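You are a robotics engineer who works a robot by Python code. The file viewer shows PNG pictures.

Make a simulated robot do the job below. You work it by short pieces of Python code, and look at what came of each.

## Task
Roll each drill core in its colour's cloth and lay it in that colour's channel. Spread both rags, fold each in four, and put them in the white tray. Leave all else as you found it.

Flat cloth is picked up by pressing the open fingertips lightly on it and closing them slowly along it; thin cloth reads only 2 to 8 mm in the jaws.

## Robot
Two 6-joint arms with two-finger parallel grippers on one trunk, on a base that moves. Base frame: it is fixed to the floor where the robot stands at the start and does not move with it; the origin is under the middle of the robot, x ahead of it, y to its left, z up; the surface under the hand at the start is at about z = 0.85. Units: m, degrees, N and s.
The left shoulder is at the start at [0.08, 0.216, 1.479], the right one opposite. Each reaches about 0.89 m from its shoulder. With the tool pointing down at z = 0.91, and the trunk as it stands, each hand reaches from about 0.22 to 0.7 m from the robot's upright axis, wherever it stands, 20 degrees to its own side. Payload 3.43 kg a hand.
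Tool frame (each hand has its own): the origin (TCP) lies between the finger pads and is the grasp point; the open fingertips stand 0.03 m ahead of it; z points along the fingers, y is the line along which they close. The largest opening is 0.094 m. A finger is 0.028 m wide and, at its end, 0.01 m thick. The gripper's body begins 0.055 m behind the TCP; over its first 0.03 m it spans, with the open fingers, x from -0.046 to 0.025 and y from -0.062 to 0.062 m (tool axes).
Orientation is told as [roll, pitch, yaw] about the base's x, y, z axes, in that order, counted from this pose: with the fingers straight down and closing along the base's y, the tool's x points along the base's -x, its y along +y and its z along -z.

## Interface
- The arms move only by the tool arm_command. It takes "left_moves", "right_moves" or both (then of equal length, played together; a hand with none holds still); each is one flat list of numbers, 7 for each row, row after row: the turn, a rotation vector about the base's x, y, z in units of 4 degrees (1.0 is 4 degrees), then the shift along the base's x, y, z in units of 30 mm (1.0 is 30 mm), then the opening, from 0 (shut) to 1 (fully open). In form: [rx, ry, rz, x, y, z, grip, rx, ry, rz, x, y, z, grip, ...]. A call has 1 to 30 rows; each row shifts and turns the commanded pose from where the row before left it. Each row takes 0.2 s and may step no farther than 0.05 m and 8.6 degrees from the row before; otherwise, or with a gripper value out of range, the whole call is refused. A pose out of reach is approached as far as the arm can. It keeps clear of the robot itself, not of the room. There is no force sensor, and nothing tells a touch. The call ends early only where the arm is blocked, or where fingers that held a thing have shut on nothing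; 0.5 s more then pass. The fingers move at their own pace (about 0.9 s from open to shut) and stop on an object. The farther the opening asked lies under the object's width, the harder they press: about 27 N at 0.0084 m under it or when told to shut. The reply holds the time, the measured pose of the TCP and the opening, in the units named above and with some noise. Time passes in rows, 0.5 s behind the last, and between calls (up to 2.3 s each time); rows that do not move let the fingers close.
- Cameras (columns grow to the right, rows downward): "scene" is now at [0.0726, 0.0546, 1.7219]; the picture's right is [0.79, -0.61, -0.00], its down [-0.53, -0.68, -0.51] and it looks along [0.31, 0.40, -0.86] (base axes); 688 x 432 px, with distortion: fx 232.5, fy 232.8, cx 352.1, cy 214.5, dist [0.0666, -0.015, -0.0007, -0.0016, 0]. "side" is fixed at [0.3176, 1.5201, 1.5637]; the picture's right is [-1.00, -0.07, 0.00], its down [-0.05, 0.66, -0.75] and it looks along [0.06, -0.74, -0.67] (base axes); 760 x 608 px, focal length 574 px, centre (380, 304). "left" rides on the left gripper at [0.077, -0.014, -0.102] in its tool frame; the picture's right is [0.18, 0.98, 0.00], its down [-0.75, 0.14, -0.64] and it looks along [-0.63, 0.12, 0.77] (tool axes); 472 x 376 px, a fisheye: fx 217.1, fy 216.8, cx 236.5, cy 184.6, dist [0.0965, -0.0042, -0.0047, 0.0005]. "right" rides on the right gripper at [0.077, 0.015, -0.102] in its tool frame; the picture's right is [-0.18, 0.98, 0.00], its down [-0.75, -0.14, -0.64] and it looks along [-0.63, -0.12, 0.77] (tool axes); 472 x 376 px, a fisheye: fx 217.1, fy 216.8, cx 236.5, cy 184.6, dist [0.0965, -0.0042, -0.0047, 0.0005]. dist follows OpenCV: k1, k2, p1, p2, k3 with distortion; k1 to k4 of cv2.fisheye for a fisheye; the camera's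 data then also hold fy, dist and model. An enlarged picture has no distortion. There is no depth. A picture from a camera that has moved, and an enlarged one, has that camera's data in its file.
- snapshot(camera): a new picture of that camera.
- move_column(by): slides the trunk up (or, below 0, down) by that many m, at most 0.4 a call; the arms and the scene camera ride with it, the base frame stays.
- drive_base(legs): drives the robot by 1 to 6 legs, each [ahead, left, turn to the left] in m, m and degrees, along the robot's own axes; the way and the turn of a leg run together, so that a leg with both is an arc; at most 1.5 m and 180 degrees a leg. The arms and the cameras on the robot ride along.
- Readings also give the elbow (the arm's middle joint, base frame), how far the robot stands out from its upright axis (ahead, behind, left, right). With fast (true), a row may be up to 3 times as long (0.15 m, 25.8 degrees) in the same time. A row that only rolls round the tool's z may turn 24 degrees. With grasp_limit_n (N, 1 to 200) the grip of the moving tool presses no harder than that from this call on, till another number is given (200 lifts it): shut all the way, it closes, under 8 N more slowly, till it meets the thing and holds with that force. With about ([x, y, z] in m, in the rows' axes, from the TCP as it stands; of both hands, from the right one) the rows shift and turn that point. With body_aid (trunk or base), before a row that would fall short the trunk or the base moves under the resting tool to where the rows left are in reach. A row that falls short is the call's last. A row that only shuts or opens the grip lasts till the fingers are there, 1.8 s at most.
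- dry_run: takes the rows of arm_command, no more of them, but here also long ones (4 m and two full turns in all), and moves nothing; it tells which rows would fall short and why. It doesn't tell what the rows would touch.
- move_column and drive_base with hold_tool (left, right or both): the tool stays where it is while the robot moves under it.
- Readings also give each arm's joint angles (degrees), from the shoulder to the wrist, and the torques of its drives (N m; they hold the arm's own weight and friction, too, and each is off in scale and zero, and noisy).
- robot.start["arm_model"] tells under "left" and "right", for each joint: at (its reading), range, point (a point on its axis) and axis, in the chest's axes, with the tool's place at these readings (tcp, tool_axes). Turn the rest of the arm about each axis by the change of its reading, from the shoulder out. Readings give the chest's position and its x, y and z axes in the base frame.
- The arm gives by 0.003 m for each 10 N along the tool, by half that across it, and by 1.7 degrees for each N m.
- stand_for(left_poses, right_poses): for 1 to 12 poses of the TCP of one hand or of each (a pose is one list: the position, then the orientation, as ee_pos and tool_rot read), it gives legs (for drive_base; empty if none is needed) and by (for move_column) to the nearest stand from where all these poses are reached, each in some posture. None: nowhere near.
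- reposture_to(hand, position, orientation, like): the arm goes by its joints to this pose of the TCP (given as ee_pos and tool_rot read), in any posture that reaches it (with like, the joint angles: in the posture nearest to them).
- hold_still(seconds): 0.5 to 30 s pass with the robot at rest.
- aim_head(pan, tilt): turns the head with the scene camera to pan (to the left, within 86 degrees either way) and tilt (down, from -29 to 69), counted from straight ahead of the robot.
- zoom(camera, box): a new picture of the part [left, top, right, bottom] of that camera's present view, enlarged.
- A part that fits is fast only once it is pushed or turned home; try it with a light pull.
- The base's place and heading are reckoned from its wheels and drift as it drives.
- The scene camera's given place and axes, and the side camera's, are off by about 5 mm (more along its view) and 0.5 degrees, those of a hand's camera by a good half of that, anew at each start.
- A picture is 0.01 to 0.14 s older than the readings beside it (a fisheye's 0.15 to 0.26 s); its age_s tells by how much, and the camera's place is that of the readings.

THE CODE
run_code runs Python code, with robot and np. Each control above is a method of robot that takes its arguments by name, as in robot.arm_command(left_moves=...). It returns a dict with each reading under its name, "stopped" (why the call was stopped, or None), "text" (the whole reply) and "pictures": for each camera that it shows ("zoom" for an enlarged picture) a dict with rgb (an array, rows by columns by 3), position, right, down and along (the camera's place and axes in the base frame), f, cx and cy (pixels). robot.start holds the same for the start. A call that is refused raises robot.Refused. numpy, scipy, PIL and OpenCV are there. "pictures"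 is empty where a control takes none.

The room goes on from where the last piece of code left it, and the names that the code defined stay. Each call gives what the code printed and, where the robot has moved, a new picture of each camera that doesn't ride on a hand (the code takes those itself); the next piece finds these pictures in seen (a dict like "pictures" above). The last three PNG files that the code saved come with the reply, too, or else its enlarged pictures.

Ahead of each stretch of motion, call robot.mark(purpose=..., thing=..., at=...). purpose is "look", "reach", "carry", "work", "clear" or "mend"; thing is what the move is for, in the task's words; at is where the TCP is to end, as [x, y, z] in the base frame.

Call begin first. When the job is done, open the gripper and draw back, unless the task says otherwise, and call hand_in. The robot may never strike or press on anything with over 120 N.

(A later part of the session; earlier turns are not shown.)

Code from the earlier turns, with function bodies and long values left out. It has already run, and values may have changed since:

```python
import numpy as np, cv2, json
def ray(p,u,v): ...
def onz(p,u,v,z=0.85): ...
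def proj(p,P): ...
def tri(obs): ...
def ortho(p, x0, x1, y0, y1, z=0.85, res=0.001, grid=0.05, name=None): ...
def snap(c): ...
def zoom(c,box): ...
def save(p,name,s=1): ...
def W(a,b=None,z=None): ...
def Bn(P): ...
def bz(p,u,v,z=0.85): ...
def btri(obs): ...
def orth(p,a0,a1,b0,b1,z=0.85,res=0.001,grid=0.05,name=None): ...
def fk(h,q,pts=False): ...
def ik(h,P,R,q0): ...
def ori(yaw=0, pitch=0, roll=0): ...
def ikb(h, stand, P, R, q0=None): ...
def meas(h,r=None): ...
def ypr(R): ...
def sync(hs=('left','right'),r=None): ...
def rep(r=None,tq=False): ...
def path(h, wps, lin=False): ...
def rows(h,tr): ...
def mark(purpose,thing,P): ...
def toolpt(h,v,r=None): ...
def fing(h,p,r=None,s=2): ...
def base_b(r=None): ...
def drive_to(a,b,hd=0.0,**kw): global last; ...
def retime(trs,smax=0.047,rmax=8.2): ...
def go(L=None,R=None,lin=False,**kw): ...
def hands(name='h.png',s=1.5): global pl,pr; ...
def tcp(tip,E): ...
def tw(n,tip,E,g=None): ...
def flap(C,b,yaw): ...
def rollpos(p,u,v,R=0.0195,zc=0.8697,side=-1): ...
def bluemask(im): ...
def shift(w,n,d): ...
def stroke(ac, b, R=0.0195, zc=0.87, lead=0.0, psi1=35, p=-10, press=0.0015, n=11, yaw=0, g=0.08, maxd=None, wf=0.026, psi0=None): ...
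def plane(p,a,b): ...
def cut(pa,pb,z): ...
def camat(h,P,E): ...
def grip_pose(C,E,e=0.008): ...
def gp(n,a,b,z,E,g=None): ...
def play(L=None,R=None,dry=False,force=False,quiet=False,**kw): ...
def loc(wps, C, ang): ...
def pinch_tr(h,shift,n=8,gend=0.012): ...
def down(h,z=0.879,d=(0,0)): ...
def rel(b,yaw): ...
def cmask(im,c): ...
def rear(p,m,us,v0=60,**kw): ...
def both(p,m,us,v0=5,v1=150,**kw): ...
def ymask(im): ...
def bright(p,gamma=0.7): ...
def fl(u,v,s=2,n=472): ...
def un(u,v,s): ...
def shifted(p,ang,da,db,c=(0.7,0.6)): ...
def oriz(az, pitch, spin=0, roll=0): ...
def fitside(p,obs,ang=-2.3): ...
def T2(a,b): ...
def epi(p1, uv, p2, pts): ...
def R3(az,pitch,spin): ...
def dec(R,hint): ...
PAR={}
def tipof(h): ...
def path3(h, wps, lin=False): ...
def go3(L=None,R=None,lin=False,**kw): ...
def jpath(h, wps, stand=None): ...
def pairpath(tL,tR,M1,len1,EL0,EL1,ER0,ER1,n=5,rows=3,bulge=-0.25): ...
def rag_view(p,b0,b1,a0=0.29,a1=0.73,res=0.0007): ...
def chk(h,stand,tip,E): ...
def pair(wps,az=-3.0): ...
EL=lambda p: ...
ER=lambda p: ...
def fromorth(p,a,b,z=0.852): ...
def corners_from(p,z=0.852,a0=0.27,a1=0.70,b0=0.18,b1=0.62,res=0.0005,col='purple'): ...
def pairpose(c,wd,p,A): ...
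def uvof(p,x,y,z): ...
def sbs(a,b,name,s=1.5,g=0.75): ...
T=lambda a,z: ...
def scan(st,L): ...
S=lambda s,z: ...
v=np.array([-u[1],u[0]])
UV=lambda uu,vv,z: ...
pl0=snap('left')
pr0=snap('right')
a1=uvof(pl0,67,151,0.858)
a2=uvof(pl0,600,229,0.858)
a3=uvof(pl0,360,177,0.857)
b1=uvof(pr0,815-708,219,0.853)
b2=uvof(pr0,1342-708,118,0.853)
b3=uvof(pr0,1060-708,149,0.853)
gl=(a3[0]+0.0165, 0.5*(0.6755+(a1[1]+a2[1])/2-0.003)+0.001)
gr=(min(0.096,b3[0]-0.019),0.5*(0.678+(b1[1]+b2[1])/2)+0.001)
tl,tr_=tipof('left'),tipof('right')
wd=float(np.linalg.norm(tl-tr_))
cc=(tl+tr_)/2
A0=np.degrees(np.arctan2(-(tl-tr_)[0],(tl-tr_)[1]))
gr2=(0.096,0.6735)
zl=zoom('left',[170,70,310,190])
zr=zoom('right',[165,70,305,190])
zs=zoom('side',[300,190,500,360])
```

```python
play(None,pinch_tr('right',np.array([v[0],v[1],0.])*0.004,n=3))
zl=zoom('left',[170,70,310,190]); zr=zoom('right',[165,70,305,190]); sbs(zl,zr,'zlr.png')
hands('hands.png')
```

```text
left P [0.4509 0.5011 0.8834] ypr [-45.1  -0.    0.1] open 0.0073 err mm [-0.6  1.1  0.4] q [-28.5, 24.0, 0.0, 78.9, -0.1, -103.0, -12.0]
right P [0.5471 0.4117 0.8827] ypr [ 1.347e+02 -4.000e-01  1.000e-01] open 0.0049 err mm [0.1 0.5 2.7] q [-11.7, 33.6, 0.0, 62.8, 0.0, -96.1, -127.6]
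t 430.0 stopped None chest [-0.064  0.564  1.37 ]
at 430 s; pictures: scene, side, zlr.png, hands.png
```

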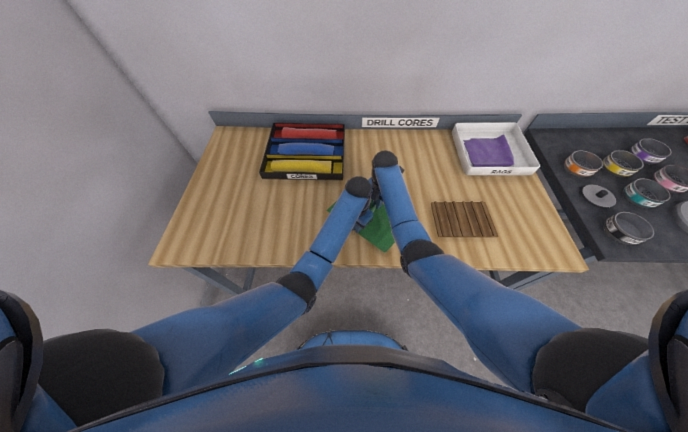

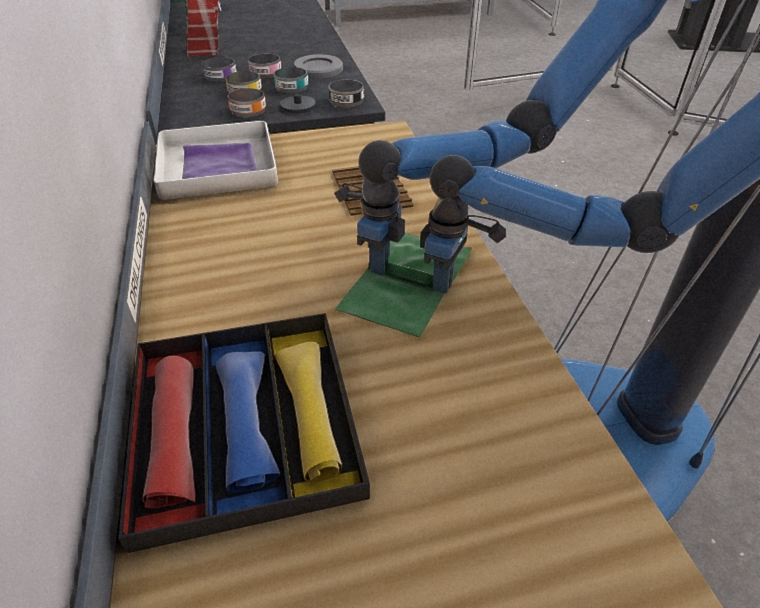

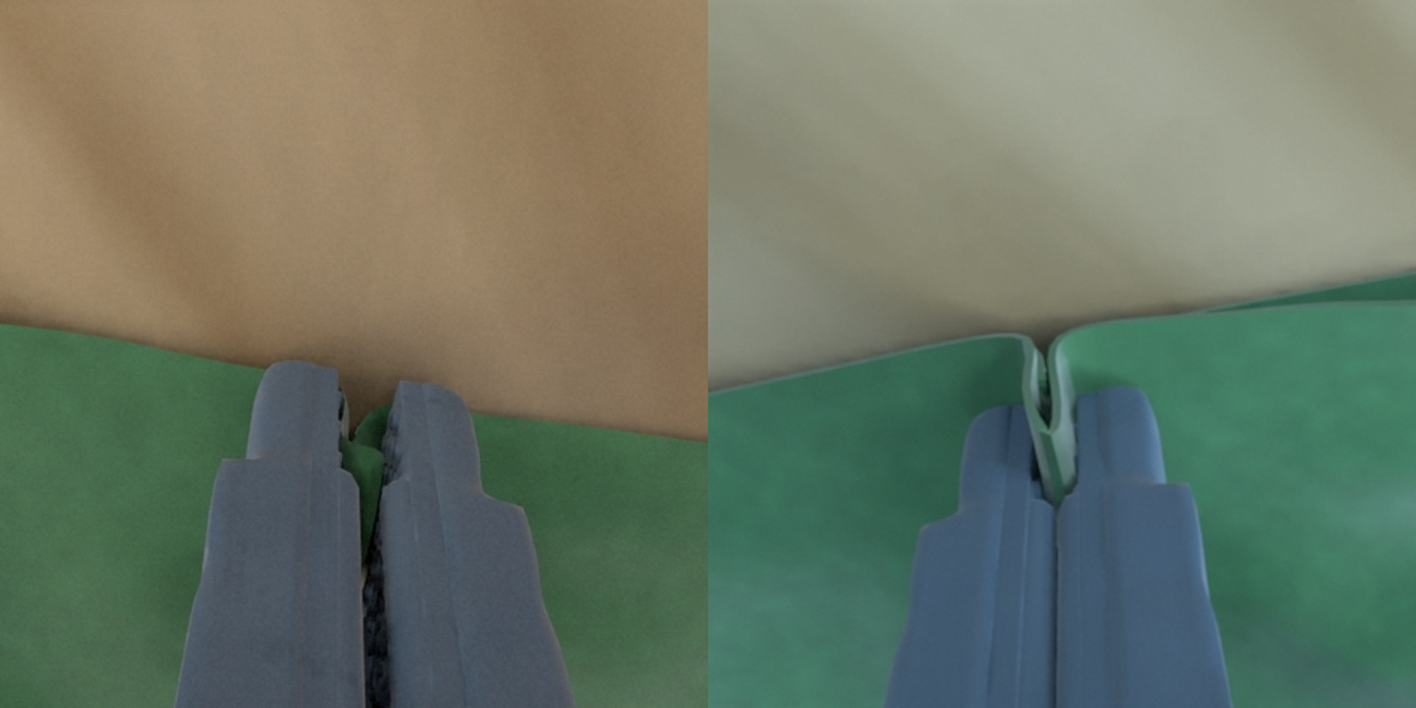

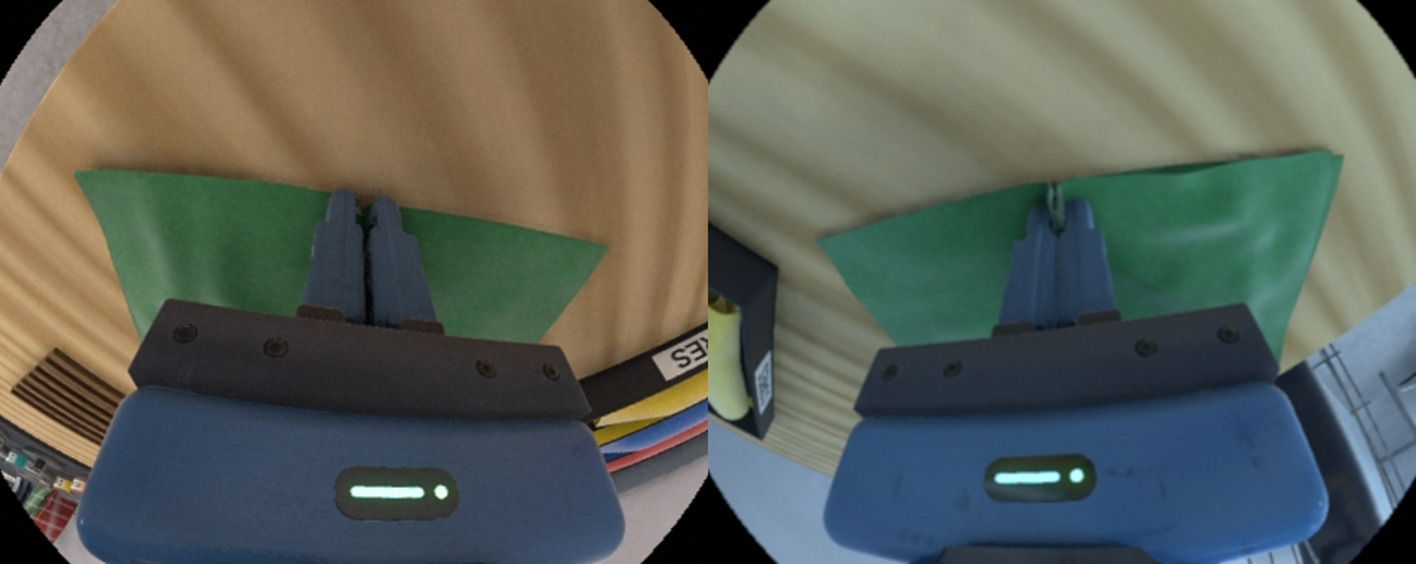

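```python
tl,tr_=tipof('left'),tipof('right'); wd=float(np.linalg.norm((tl-tr_)[:2])); cc=(tl+tr_)/2; A0=np.degrees(np.arctan2(-(tl-tr_)[0],(tl-tr_)[1])); print(wd,cc,A0)
mark('work','green rag',(0.62,0.50,1.135))
go3(*pair([(3,(cc[0]+0.003,cc[1]+0.002,0.895),wd,-6,None,46),(4,(0.53,0.47,0.985),wd,-24,None,38),(5,(0.585,0.49,1.085),wd,-39,None,16),(3,(0.62,0.505,1.115),wd,-45,None,-4)]))
zs=zoom('side',[250,90,470,320]); save(bright(zs,0.7),'zs.png',1.5)
zt=zoom('scene',[430,110,600,320]); save(bright(zt,0.8),'zt.png',2)
hands('hands.png')
```

```text
0.1303847383707158 [0.49921739 0.4555889  0.8515    ] 47.06579788699369
left P [0.6034 0.5725 1.135 ] ypr [-95.4 -44.9  -3.8] open 0.0046 err mm [ 0.   1.  -1.2] q [-19.6, 30.9, 0.0, 104.9, -14.3, -92.6, -75.9]
right P [0.5947 0.4428 1.1349] ypr [ 84.5 -45.   -3.8] open 0.0049 err mm [ 0.4  1.4 -1.3] q [-18.2, 30.6, 0.0, 105.5, -12.3, -92.2, -77.8]
t 434.3 stopped None chest [-0.063  0.564  1.37 ]
at 435 s; pictures: scene, side, zs.png, zt.png, hands.png
```

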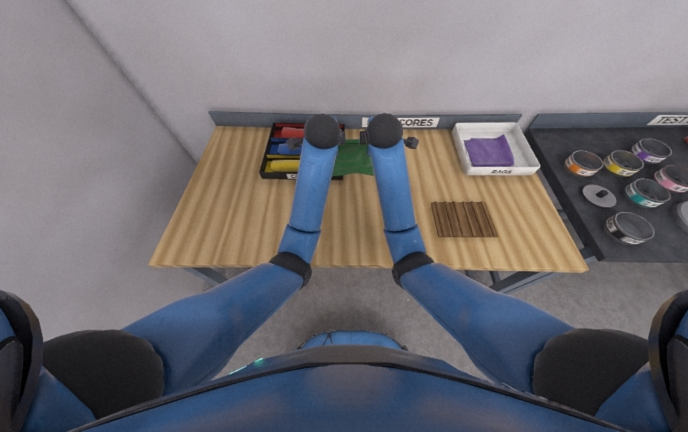

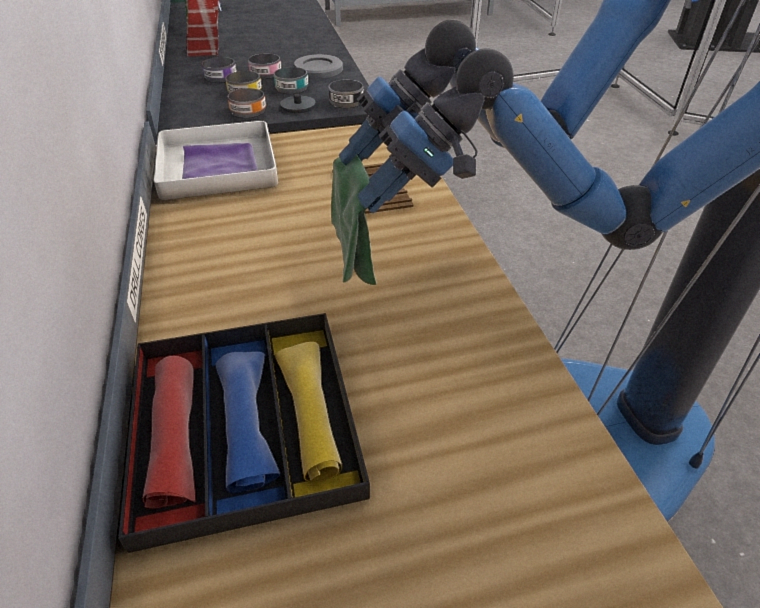

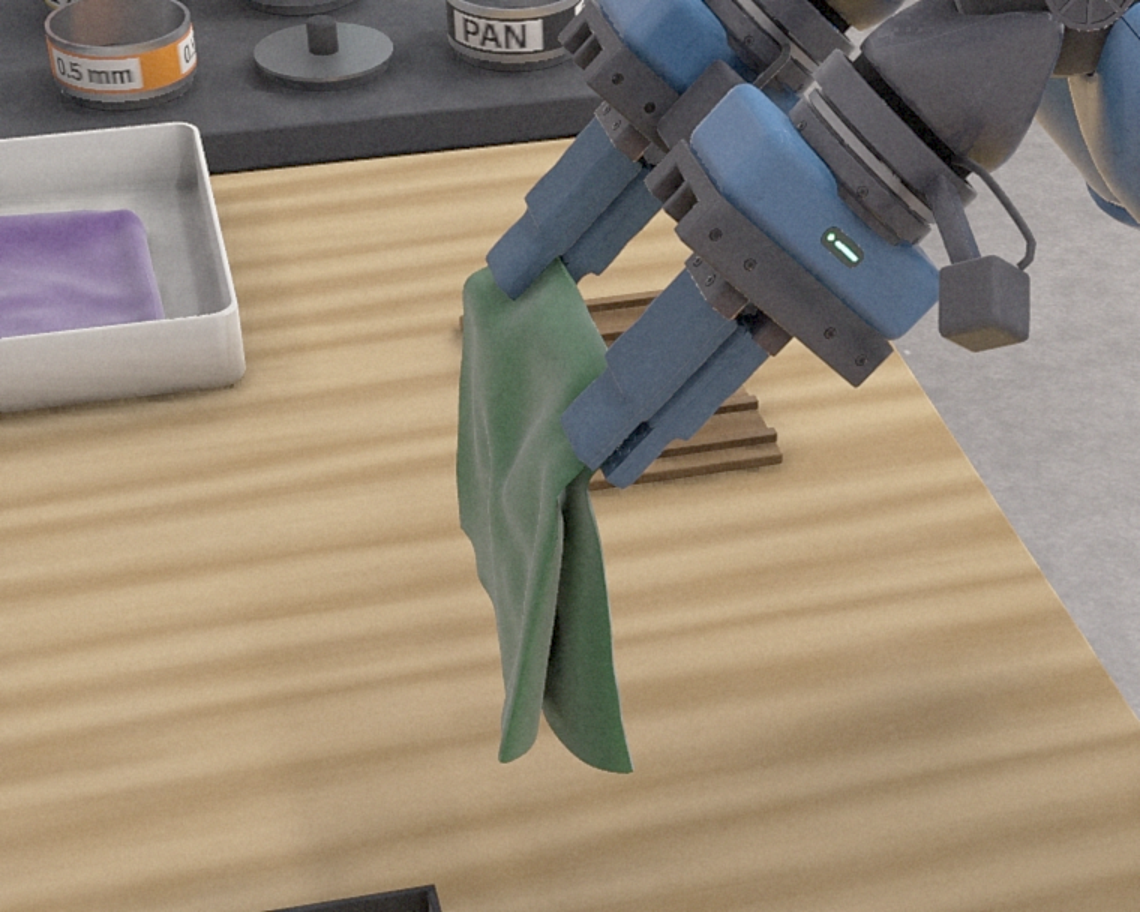

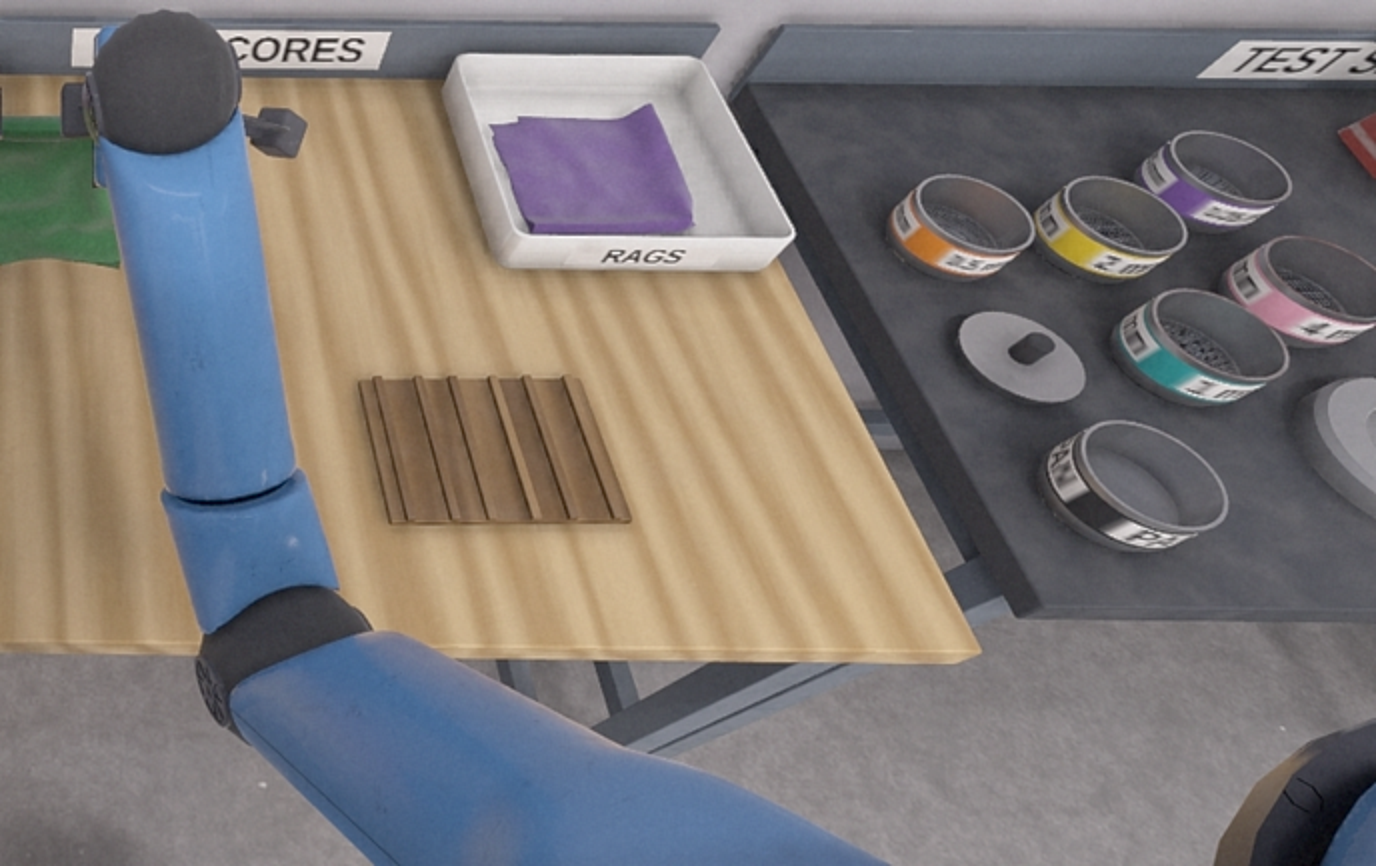

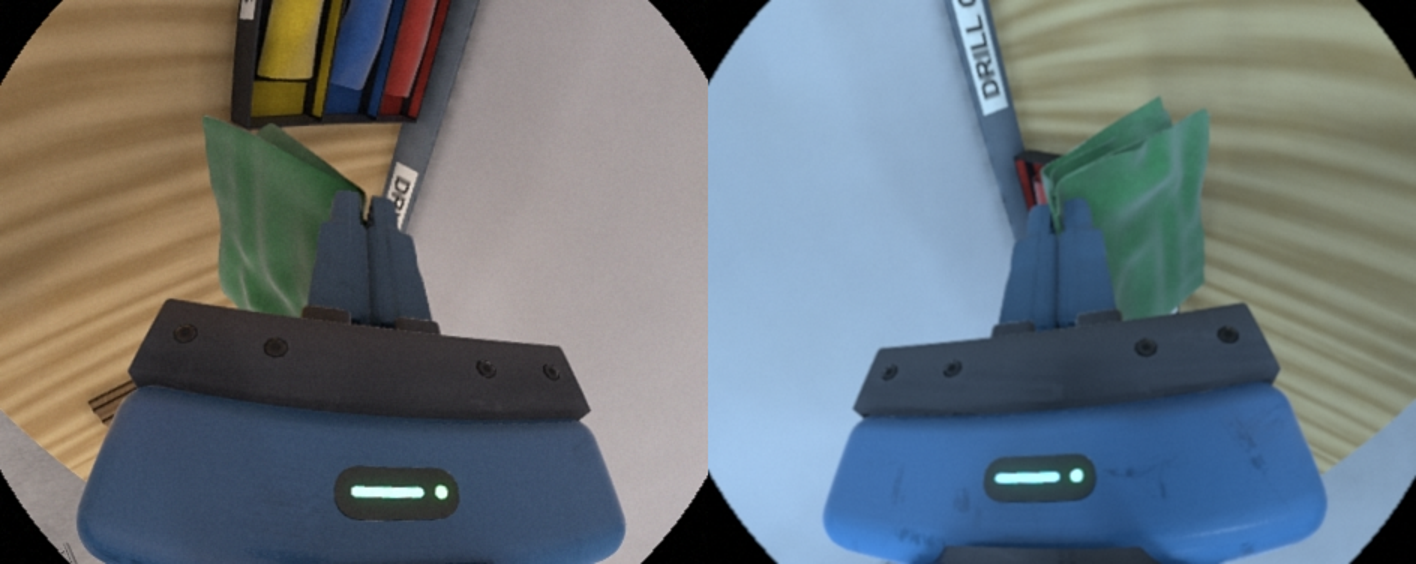

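```python
for nm,(x,y),z in [('bottom NL',(503,268),0.85),('bottom NR',(762,271),0.85),('rim NL',(519,238),0.90),('rim NR',(796,240),0.90),('rim FL',(458,54),0.90),('rim FR',(700,57),0.90),('bench NR',(982,652),0.85),('rack FL',(358,380),0.856),('rack NL',(389,521),0.856)]:
    print(nm,bz(zt,x/2,y/2,z).round(3))
NL=bz(zt,503/2,268/2,0.85)
for st in [(NL[0]-0.668,NL[1]-0.025,1.37,-8.5),(NL[0]-0.675,NL[1]-0.02,1.37,-9)]:
    scan(st,[((NL[0]+0.225,NL[1]-0.155,1.10),0.13,-55,-4),((NL[0]+0.225,NL[1]-0.155,1.005),0.13,-55,-4),((NL[0]+0.07,NL[1]-0.145,0.885),0.13,-25,-4)])
```

```text
bottom NL [0.672 0.016 0.85 ]
bottom NR [ 0.647 -0.248  0.85 ]
rim NL [0.667 0.023 0.9  ]
rim NR [ 0.643 -0.247  0.9  ]
rim FL [ 0.947 -0.005  0.9  ]
rim FR [ 0.92  -0.277  0.9  ]
bench NR [ 0.242 -0.232  0.85 ]
rack FL [0.542 0.204 0.856]
rack NL [0.394 0.216 0.856]
(np.float64(0.0040999999999999925), np.float64(-0.0086), 1.37, -8.5)
   (np.float64(0.8971), np.float64(-0.1386), 1.1) -55 -4 ['[-15  58   0  43 -21 -49 -65]', '[-12  60   0  40  -9 -45 -79]']
   (np.float64(0.8971), np.float64(-0.1386), 1.005) -55 -4 ['[-15  64   0  12 -35 -28 -47]!0.002', '[-12  65   0  12 -16 -23 -70]!0.006']
   (np.float64(0.7421), np.float64(-0.1286), 0.885) -25 -4 ['[-17  42   0  50  -9 -68 -67]', '[-13  42   0  49  -4 -67 -81]']
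(np.float64(-0.0029000000000000137), np.float64(-0.003599999999999999), 1.37, -9)
   (np.float64(0.8971), np.float64(-0.1386), 1.1) -55 -4 ['[-14  60   0  38 -21 -47 -64]', '[-12  63   0  33  -9 -41 -79]']
   (np.float64(0.8971), np.float64(-0.1386), 1.005) -55 -4 ['[-14  65   0  12 -34 -27 -48]!0.008', '[-12  65   0  12 -15 -22 -72]!0.014']
   (np.float64(0.7421), np.float64(-0.1286), 0.885) -25 -4 ['[-16  44   0  47 -10 -67 -67]', '[-13  45   0  45  -4 -65 -81]']
at 435 s; pictures: none, as the robot has not moved
```

```python
mark('carry','green rag',(0.725,-0.095,0.91))
r=drive_to(0.007,-0.012,-8.0)
ps=snap('scene'); zt=zoom('scene',[270,110,430,250]); save(bright(zt,0.9),'zt.png',2)
pl0=snap('left'); pr0=snap('right')
orth(pl0,0.62,1.0,-0.30,0.08,z=0.90,res=0.0006,grid=0.02,name='ol.png')
hands('hands.png')
```

```text
left P [ 0.6713 -0.032   1.1357] ypr [-100.7  -44.6   -7.7] open 0.0046 err mm [0. 0. 0.] q [-19.6, 31.0, 0.0, 104.9, -14.3, -92.6, -75.9]
right P [ 0.6539 -0.1608  1.1356] ypr [ 79.1 -44.7  -7.6] open 0.0049 err mm [0. 0. 0.] q [-18.2, 30.6, 0.0, 105.5, -12.2, -92.2, -77.9]
t 438.7 stopped None chest [0.006 0.004 1.37 ]
base [ 5.6e-03  4.3e-03 -8.3e+00]
at 440 s; pictures: scene, side, zt.png, ol.png, hands.png
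```

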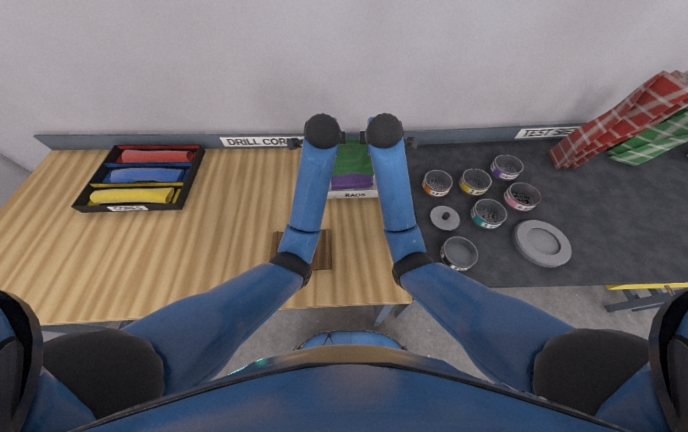

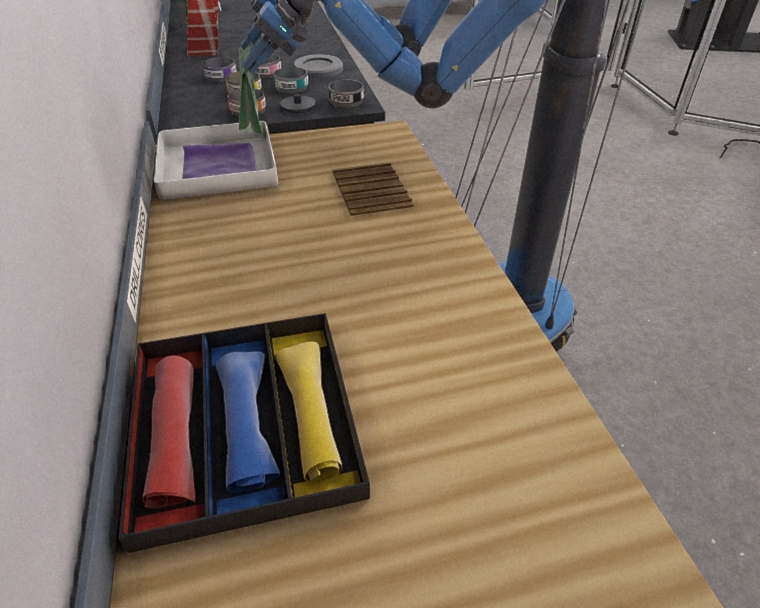

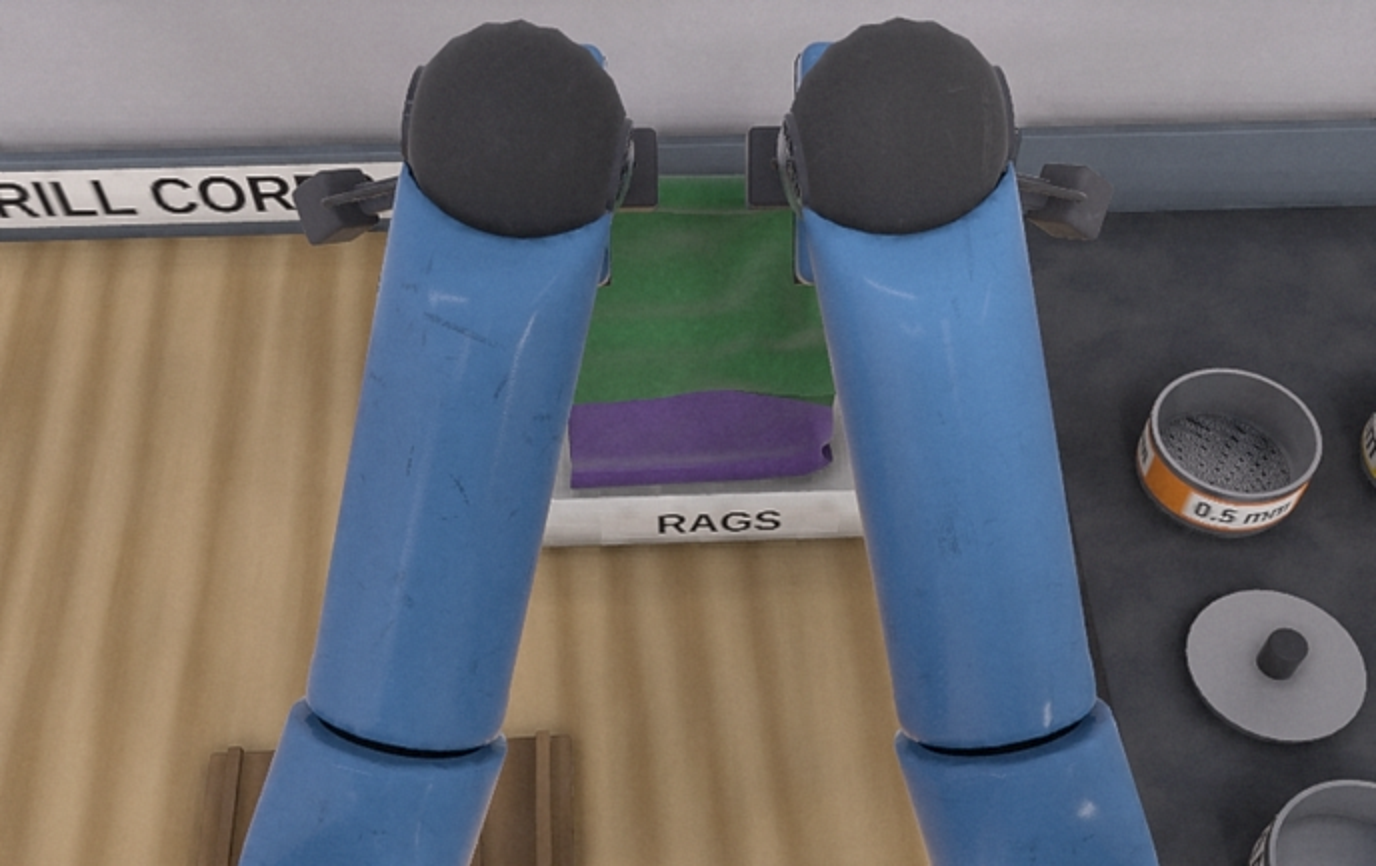

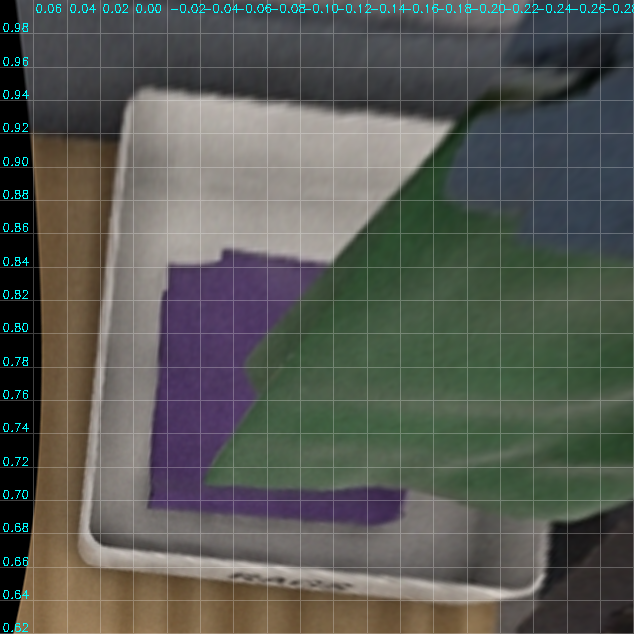

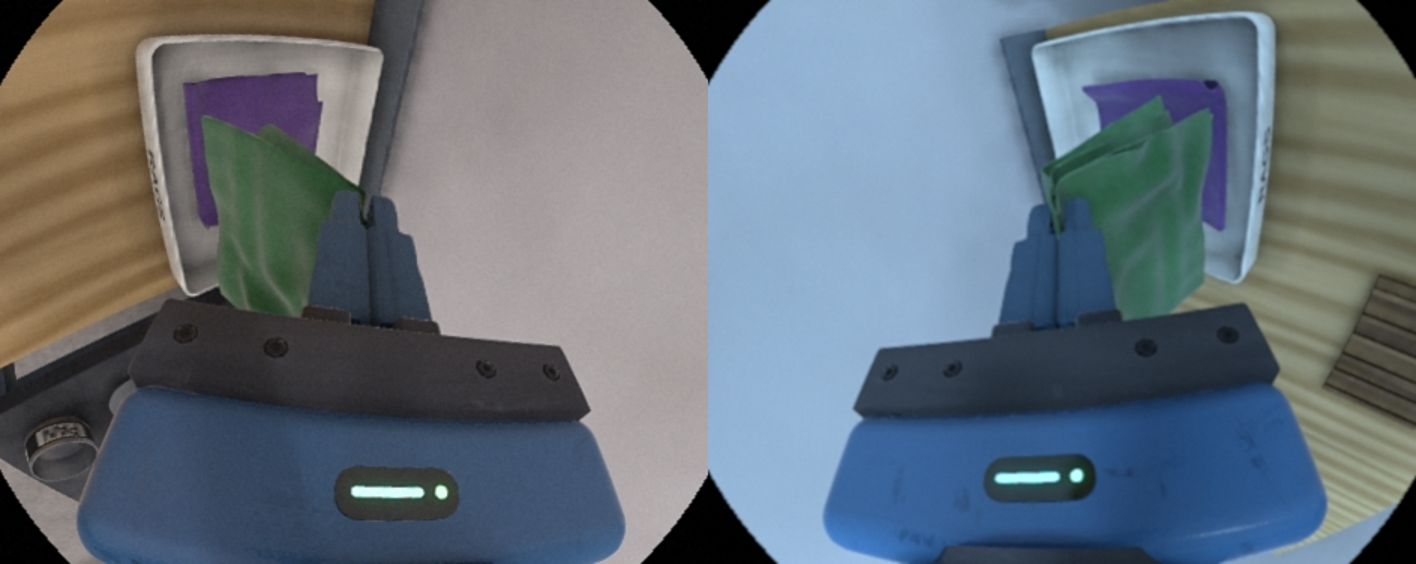

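```python
print('head purple NL',bz(zt,570/2,487/2,0.857).round(3),'NR',bz(zt,832/2,462/2,0.865).round(3),'rim',bz(zt,700/2,495/2,0.90).round(3))
print('L cam purple NL',bz(pl0,184/1.5,83/1.5,0.862).round(3),'FL',bz(pl0,317/1.5,73/1.5,0.859).round(3),'F',bz(pl0,323/1.5,101/1.5,0.857).round(3))
print('R cam purple FR',bz(pr0,(1083-708)/1.5,87/1.5,0.878).round(3),'NR',bz(pr0,(1222-708)/1.5,85/1.5,0.868).round(3),'NL',bz(pr0,(1224-708)/1.5,229/1.5,0.862).round(3))
for ch in (1.37,1.31):
    scan((*base_b()[:2],ch,base_b()[2]),[((0.877,-0.113,1.095),0.13,-55,-5.3),((0.875,-0.113,1.008),0.13,-55,-5.3),((0.72,-0.098,0.885),0.13,-25,-5.3),((0.60,-0.085,1.0),0.28,-30,-8)])
```

```text
head purple NL [ 0.708 -0.015  0.857] NR [ 0.698 -0.188  0.865] rim [ 0.656 -0.094  0.9  ]
L cam purple NL [ 0.709 -0.017  0.862] FL [ 0.875 -0.03   0.859] F [ 0.889 -0.069  0.857]
R cam purple FR [ 0.865 -0.208  0.878] NR [ 0.694 -0.188  0.868] NL [ 0.706 -0.022  0.862]
(np.float64(0.005611430733469558), np.float64(0.004260498224794054), 1.37, -8.299999999999999)
   (0.877, -0.113, 1.095) -55 -5.3 ['[-14  52   0  55 -17 -54 -70]', '[-14  53   0  52 -11 -51 -76]']
   (0.875, -0.113, 1.008) -55 -5.3 ['[-14  50   0  42 -22 -41 -63]', '[-14  52   0  38 -15 -37 -72]']
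   (0.72, -0.098, 0.885) -25 -5.3 ['[-16  36   0  61  -8 -73 -70]', '[-15  37   0  59  -5 -72 -77]']
   (0.6, -0.085, 1.0) -30 -8 ['[-11  17   0 112  -6 -99 -81]', '[-10  17   0 112  -5 -99 -82]']
(np.float64(0.005611430733469558), np.float64(0.004260498224794054), 1.31, -8.299999999999999)
   (0.877, -0.113, 1.095) -55 -5.3 ['[-14  55   0  59 -16 -62 -72]', '[-14  56   0  57 -10 -59 -78]']
   (0.875, -0.113, 1.008) -55 -5.3 ['[-14  50   0  53 -18 -51 -68]', '[-14  52   0  49 -12 -48 -76]']
   (0.72, -0.098, 0.885) -25 -5.3 ['[-16  37   0  70  -8 -83 -72]', '[-15  38   0  69  -5 -82 -78]']
   (0.6, -0.085, 1.0) -30 -8 ['[ -11   23    0  116   -6 -109  -82]', '[ -10   23    0  116   -5 -109  -83]']
at 440 s; pictures: none, as the robot has not moved
```

```python
PAR['left']=np.array([-7.6,-45,-90]); PAR['right']=np.array([-7.6,-45,90])
T=lambda a,z:(a,-0.086-(a-0.72)*0.093,z)
mark('carry','green rag',T(0.718,0.91))
go3(*pair([(4,T(0.80,1.105),wd,-51,None,-6),(3,T(0.865,1.075),wd,-55,None,-5.3),(3,T(0.877,1.022),wd,-55,None,-5.3)]),quiet=True)
zs=zoom('side',[120,50,330,220]); save(bright(zs,0.8),'zs.png',1.5)
hands('hands.png')
```

```text
at 444 s; pictures: scene, side, zs.png, hands.png
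```

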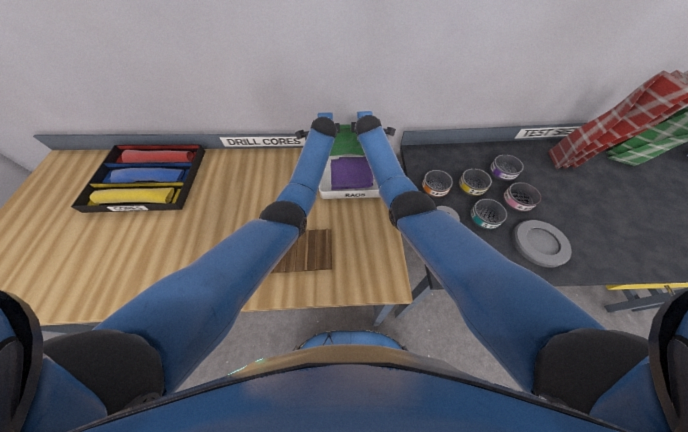

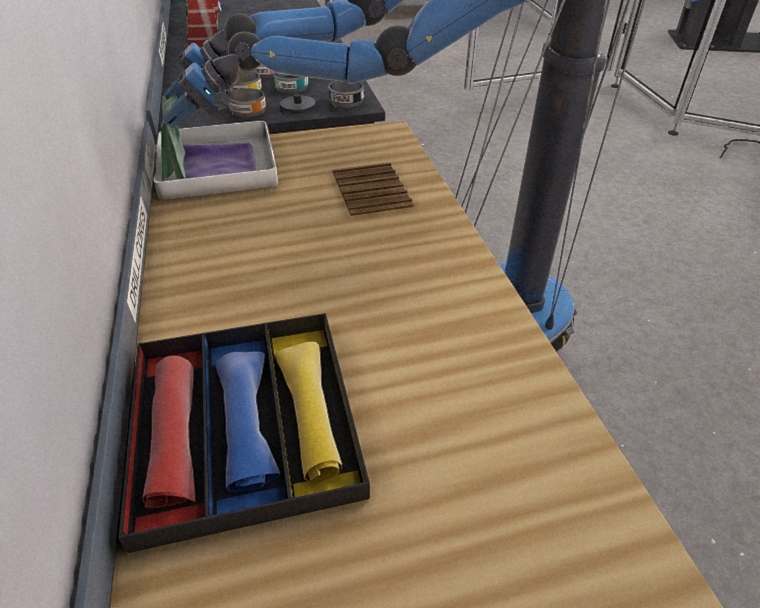

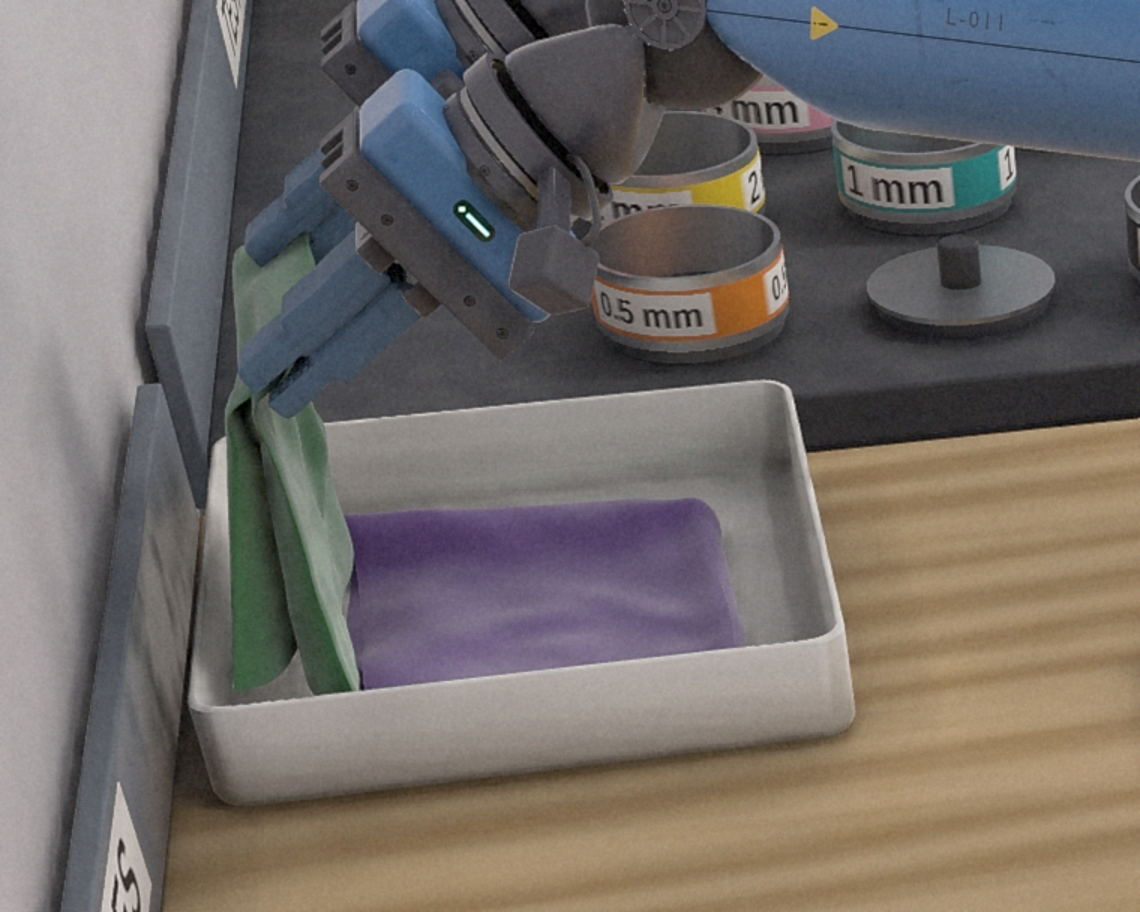

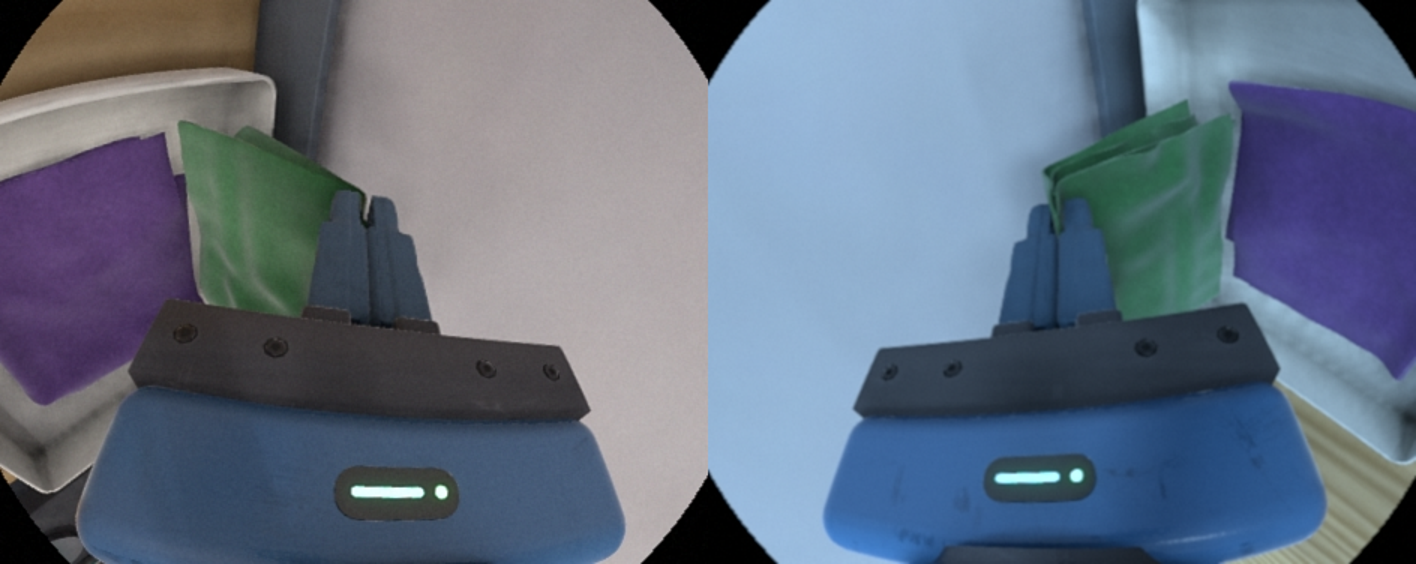

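```python
go3(*pair([(2,T(0.865,1.008),wd,-53,None,-5.3),(3,T(0.83,0.998),wd,-48,None,-5.3),(2,T(0.792,0.979),wd,-42,None,-5.3),(2,T(0.756,0.945),wd,-36,None,-5.3),(2,T(0.731,0.906),wd,-31,None,-5.3),(2,T(0.719,0.886),wd,-28,None,-5.3)]))
zs=zoom('side',[130,60,330,220]); save(bright(zs,0.8),'zs.png',1.5)
zt=zoom('scene',[295,125,415,225]); save(bright(zt,0.9),'zt.png',1.5)
hands('hands.png')
```

```text
left P [ 0.7115 -0.0211  0.913 ] ypr [-96.1 -27.7  -2.8] open 0.0046 err mm [ 0.5 -1.4  0.5] q [-15.0, 32.3, 0.0, 66.3, -8.7, -72.3, -71.3]
right P [ 0.6996 -0.1508  0.9119] ypr [ 84.1 -27.7  -2.6] open 0.0049 err mm [ 0.7 -1.2 -0.6] q [-16.7, 34.7, 0.0, 62.0, -6.6, -69.8, -75.7]
t 447.2 stopped None chest [0.006 0.002 1.37 ]
at 447 s; pictures: scene, side, zs.png, zt.png, hands.png
```

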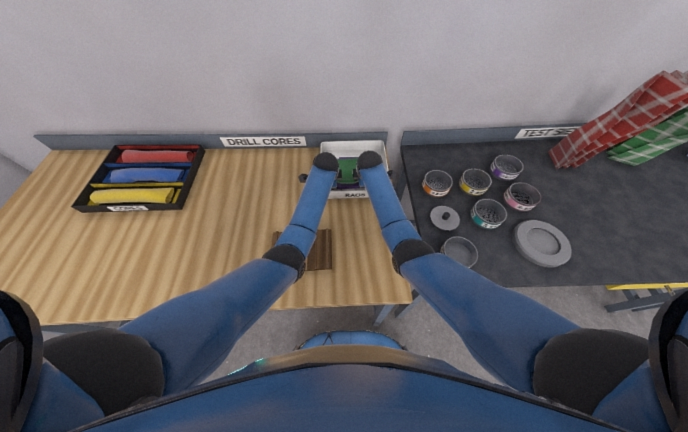

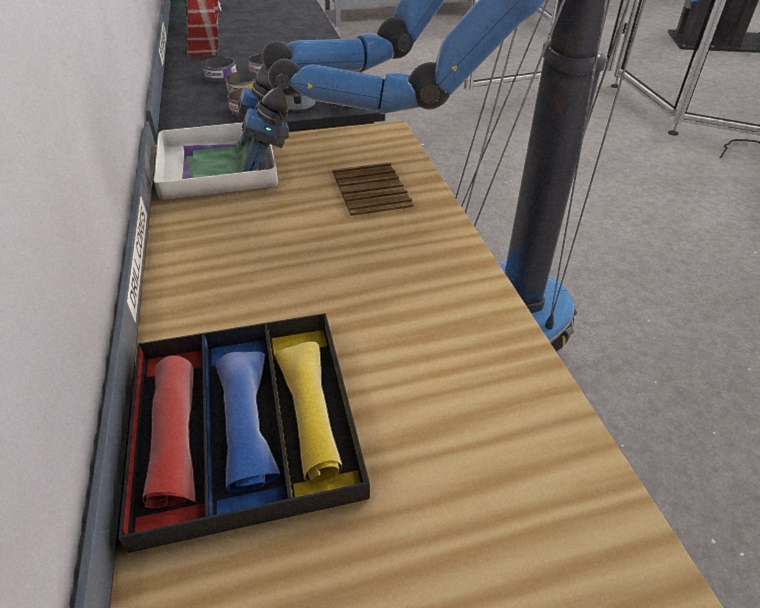

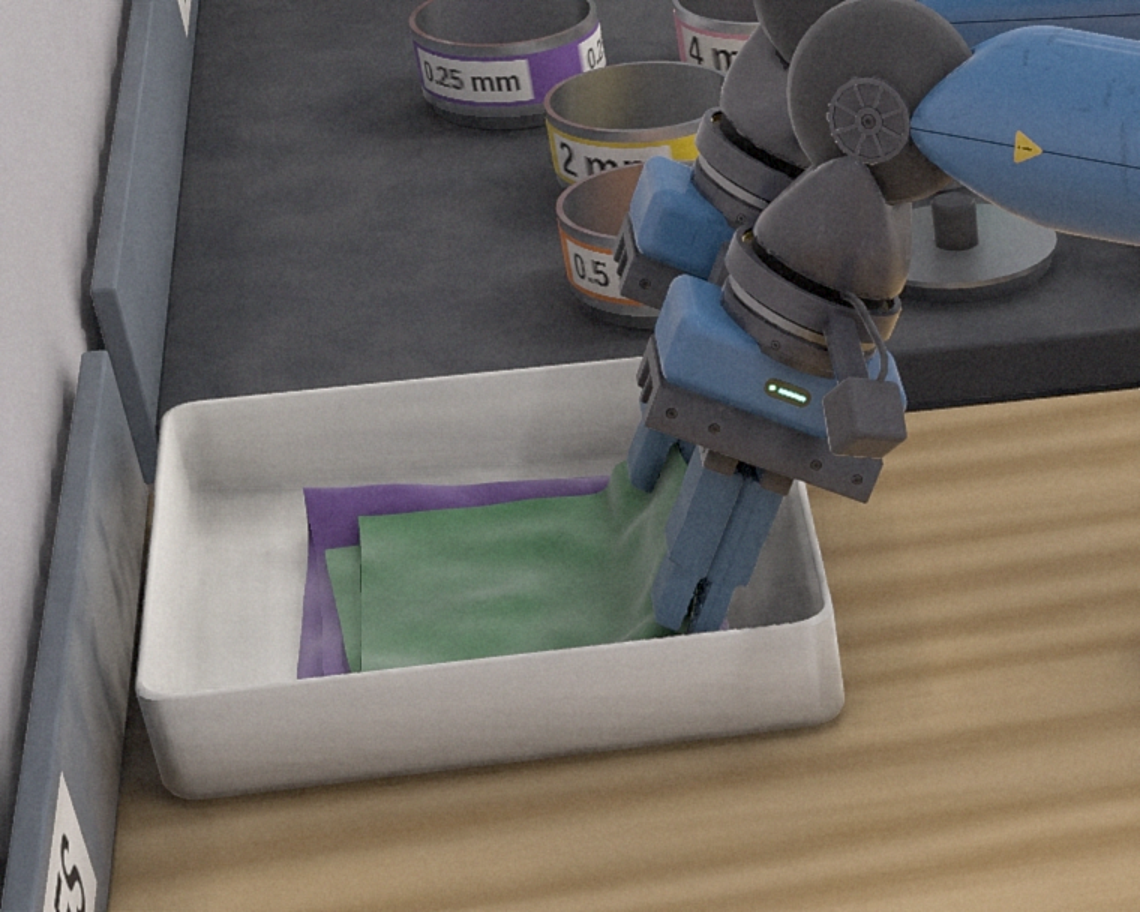

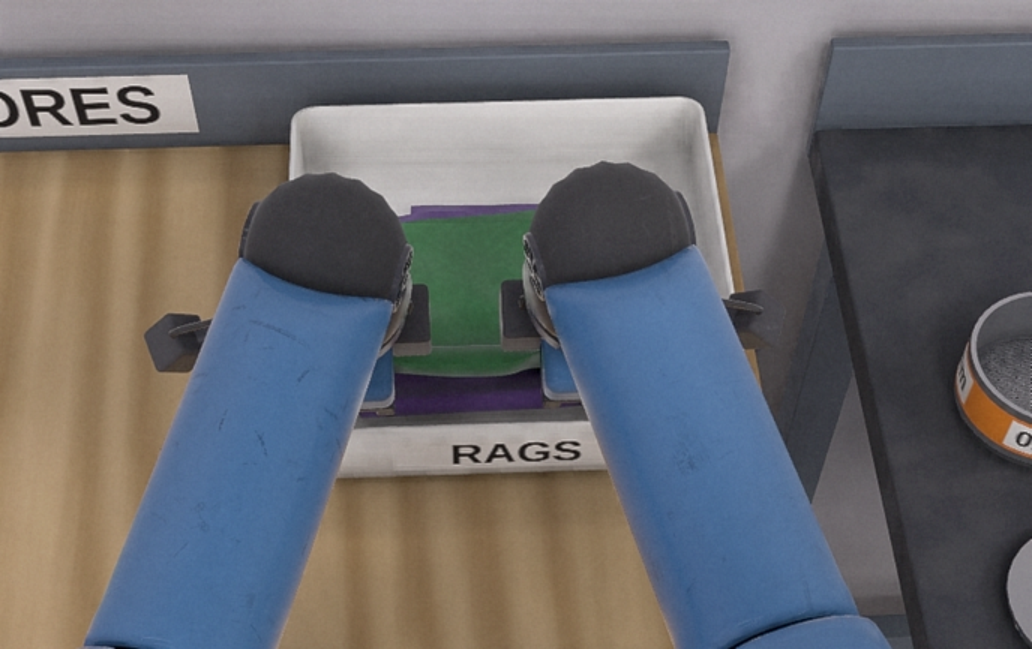

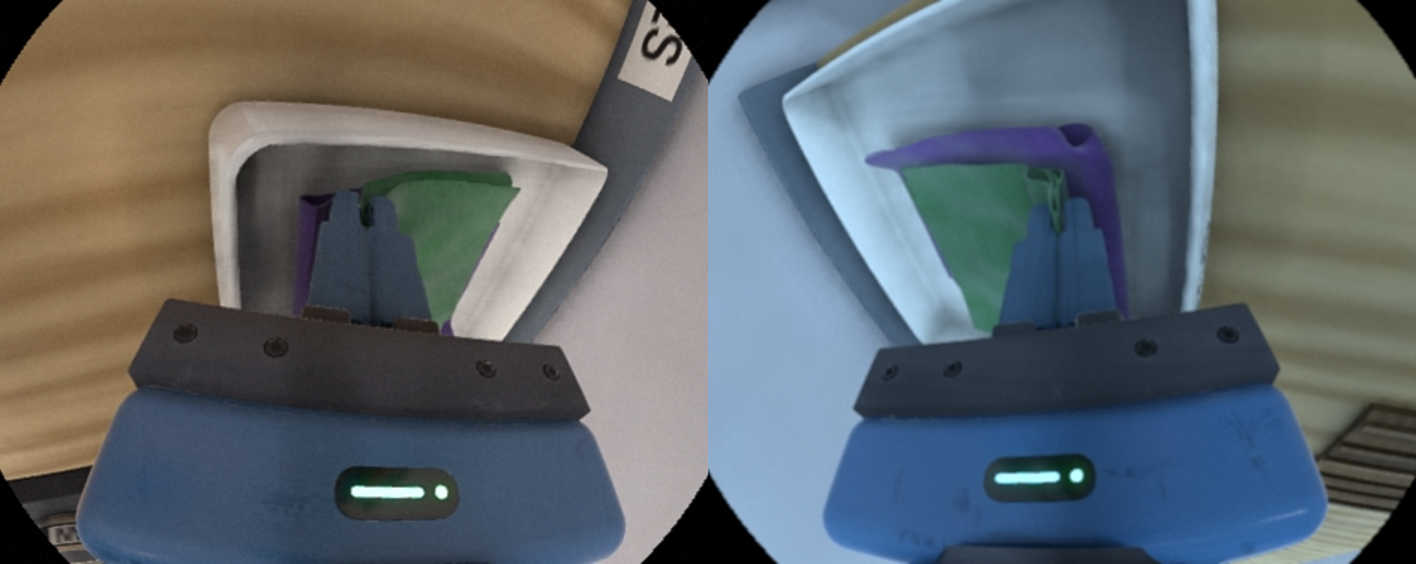

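```python
zl=zoom('left',[180,80,360,220]); zr=zoom('right',[110,70,290,210]); sbs(zl,zr,'zlr.png')
zs=zoom('side',[190,125,280,190]); save(bright(zs,0.8),'zs.png',1.5)
```

```text
at 447 s; pictures: zlr.png, zs.png
```

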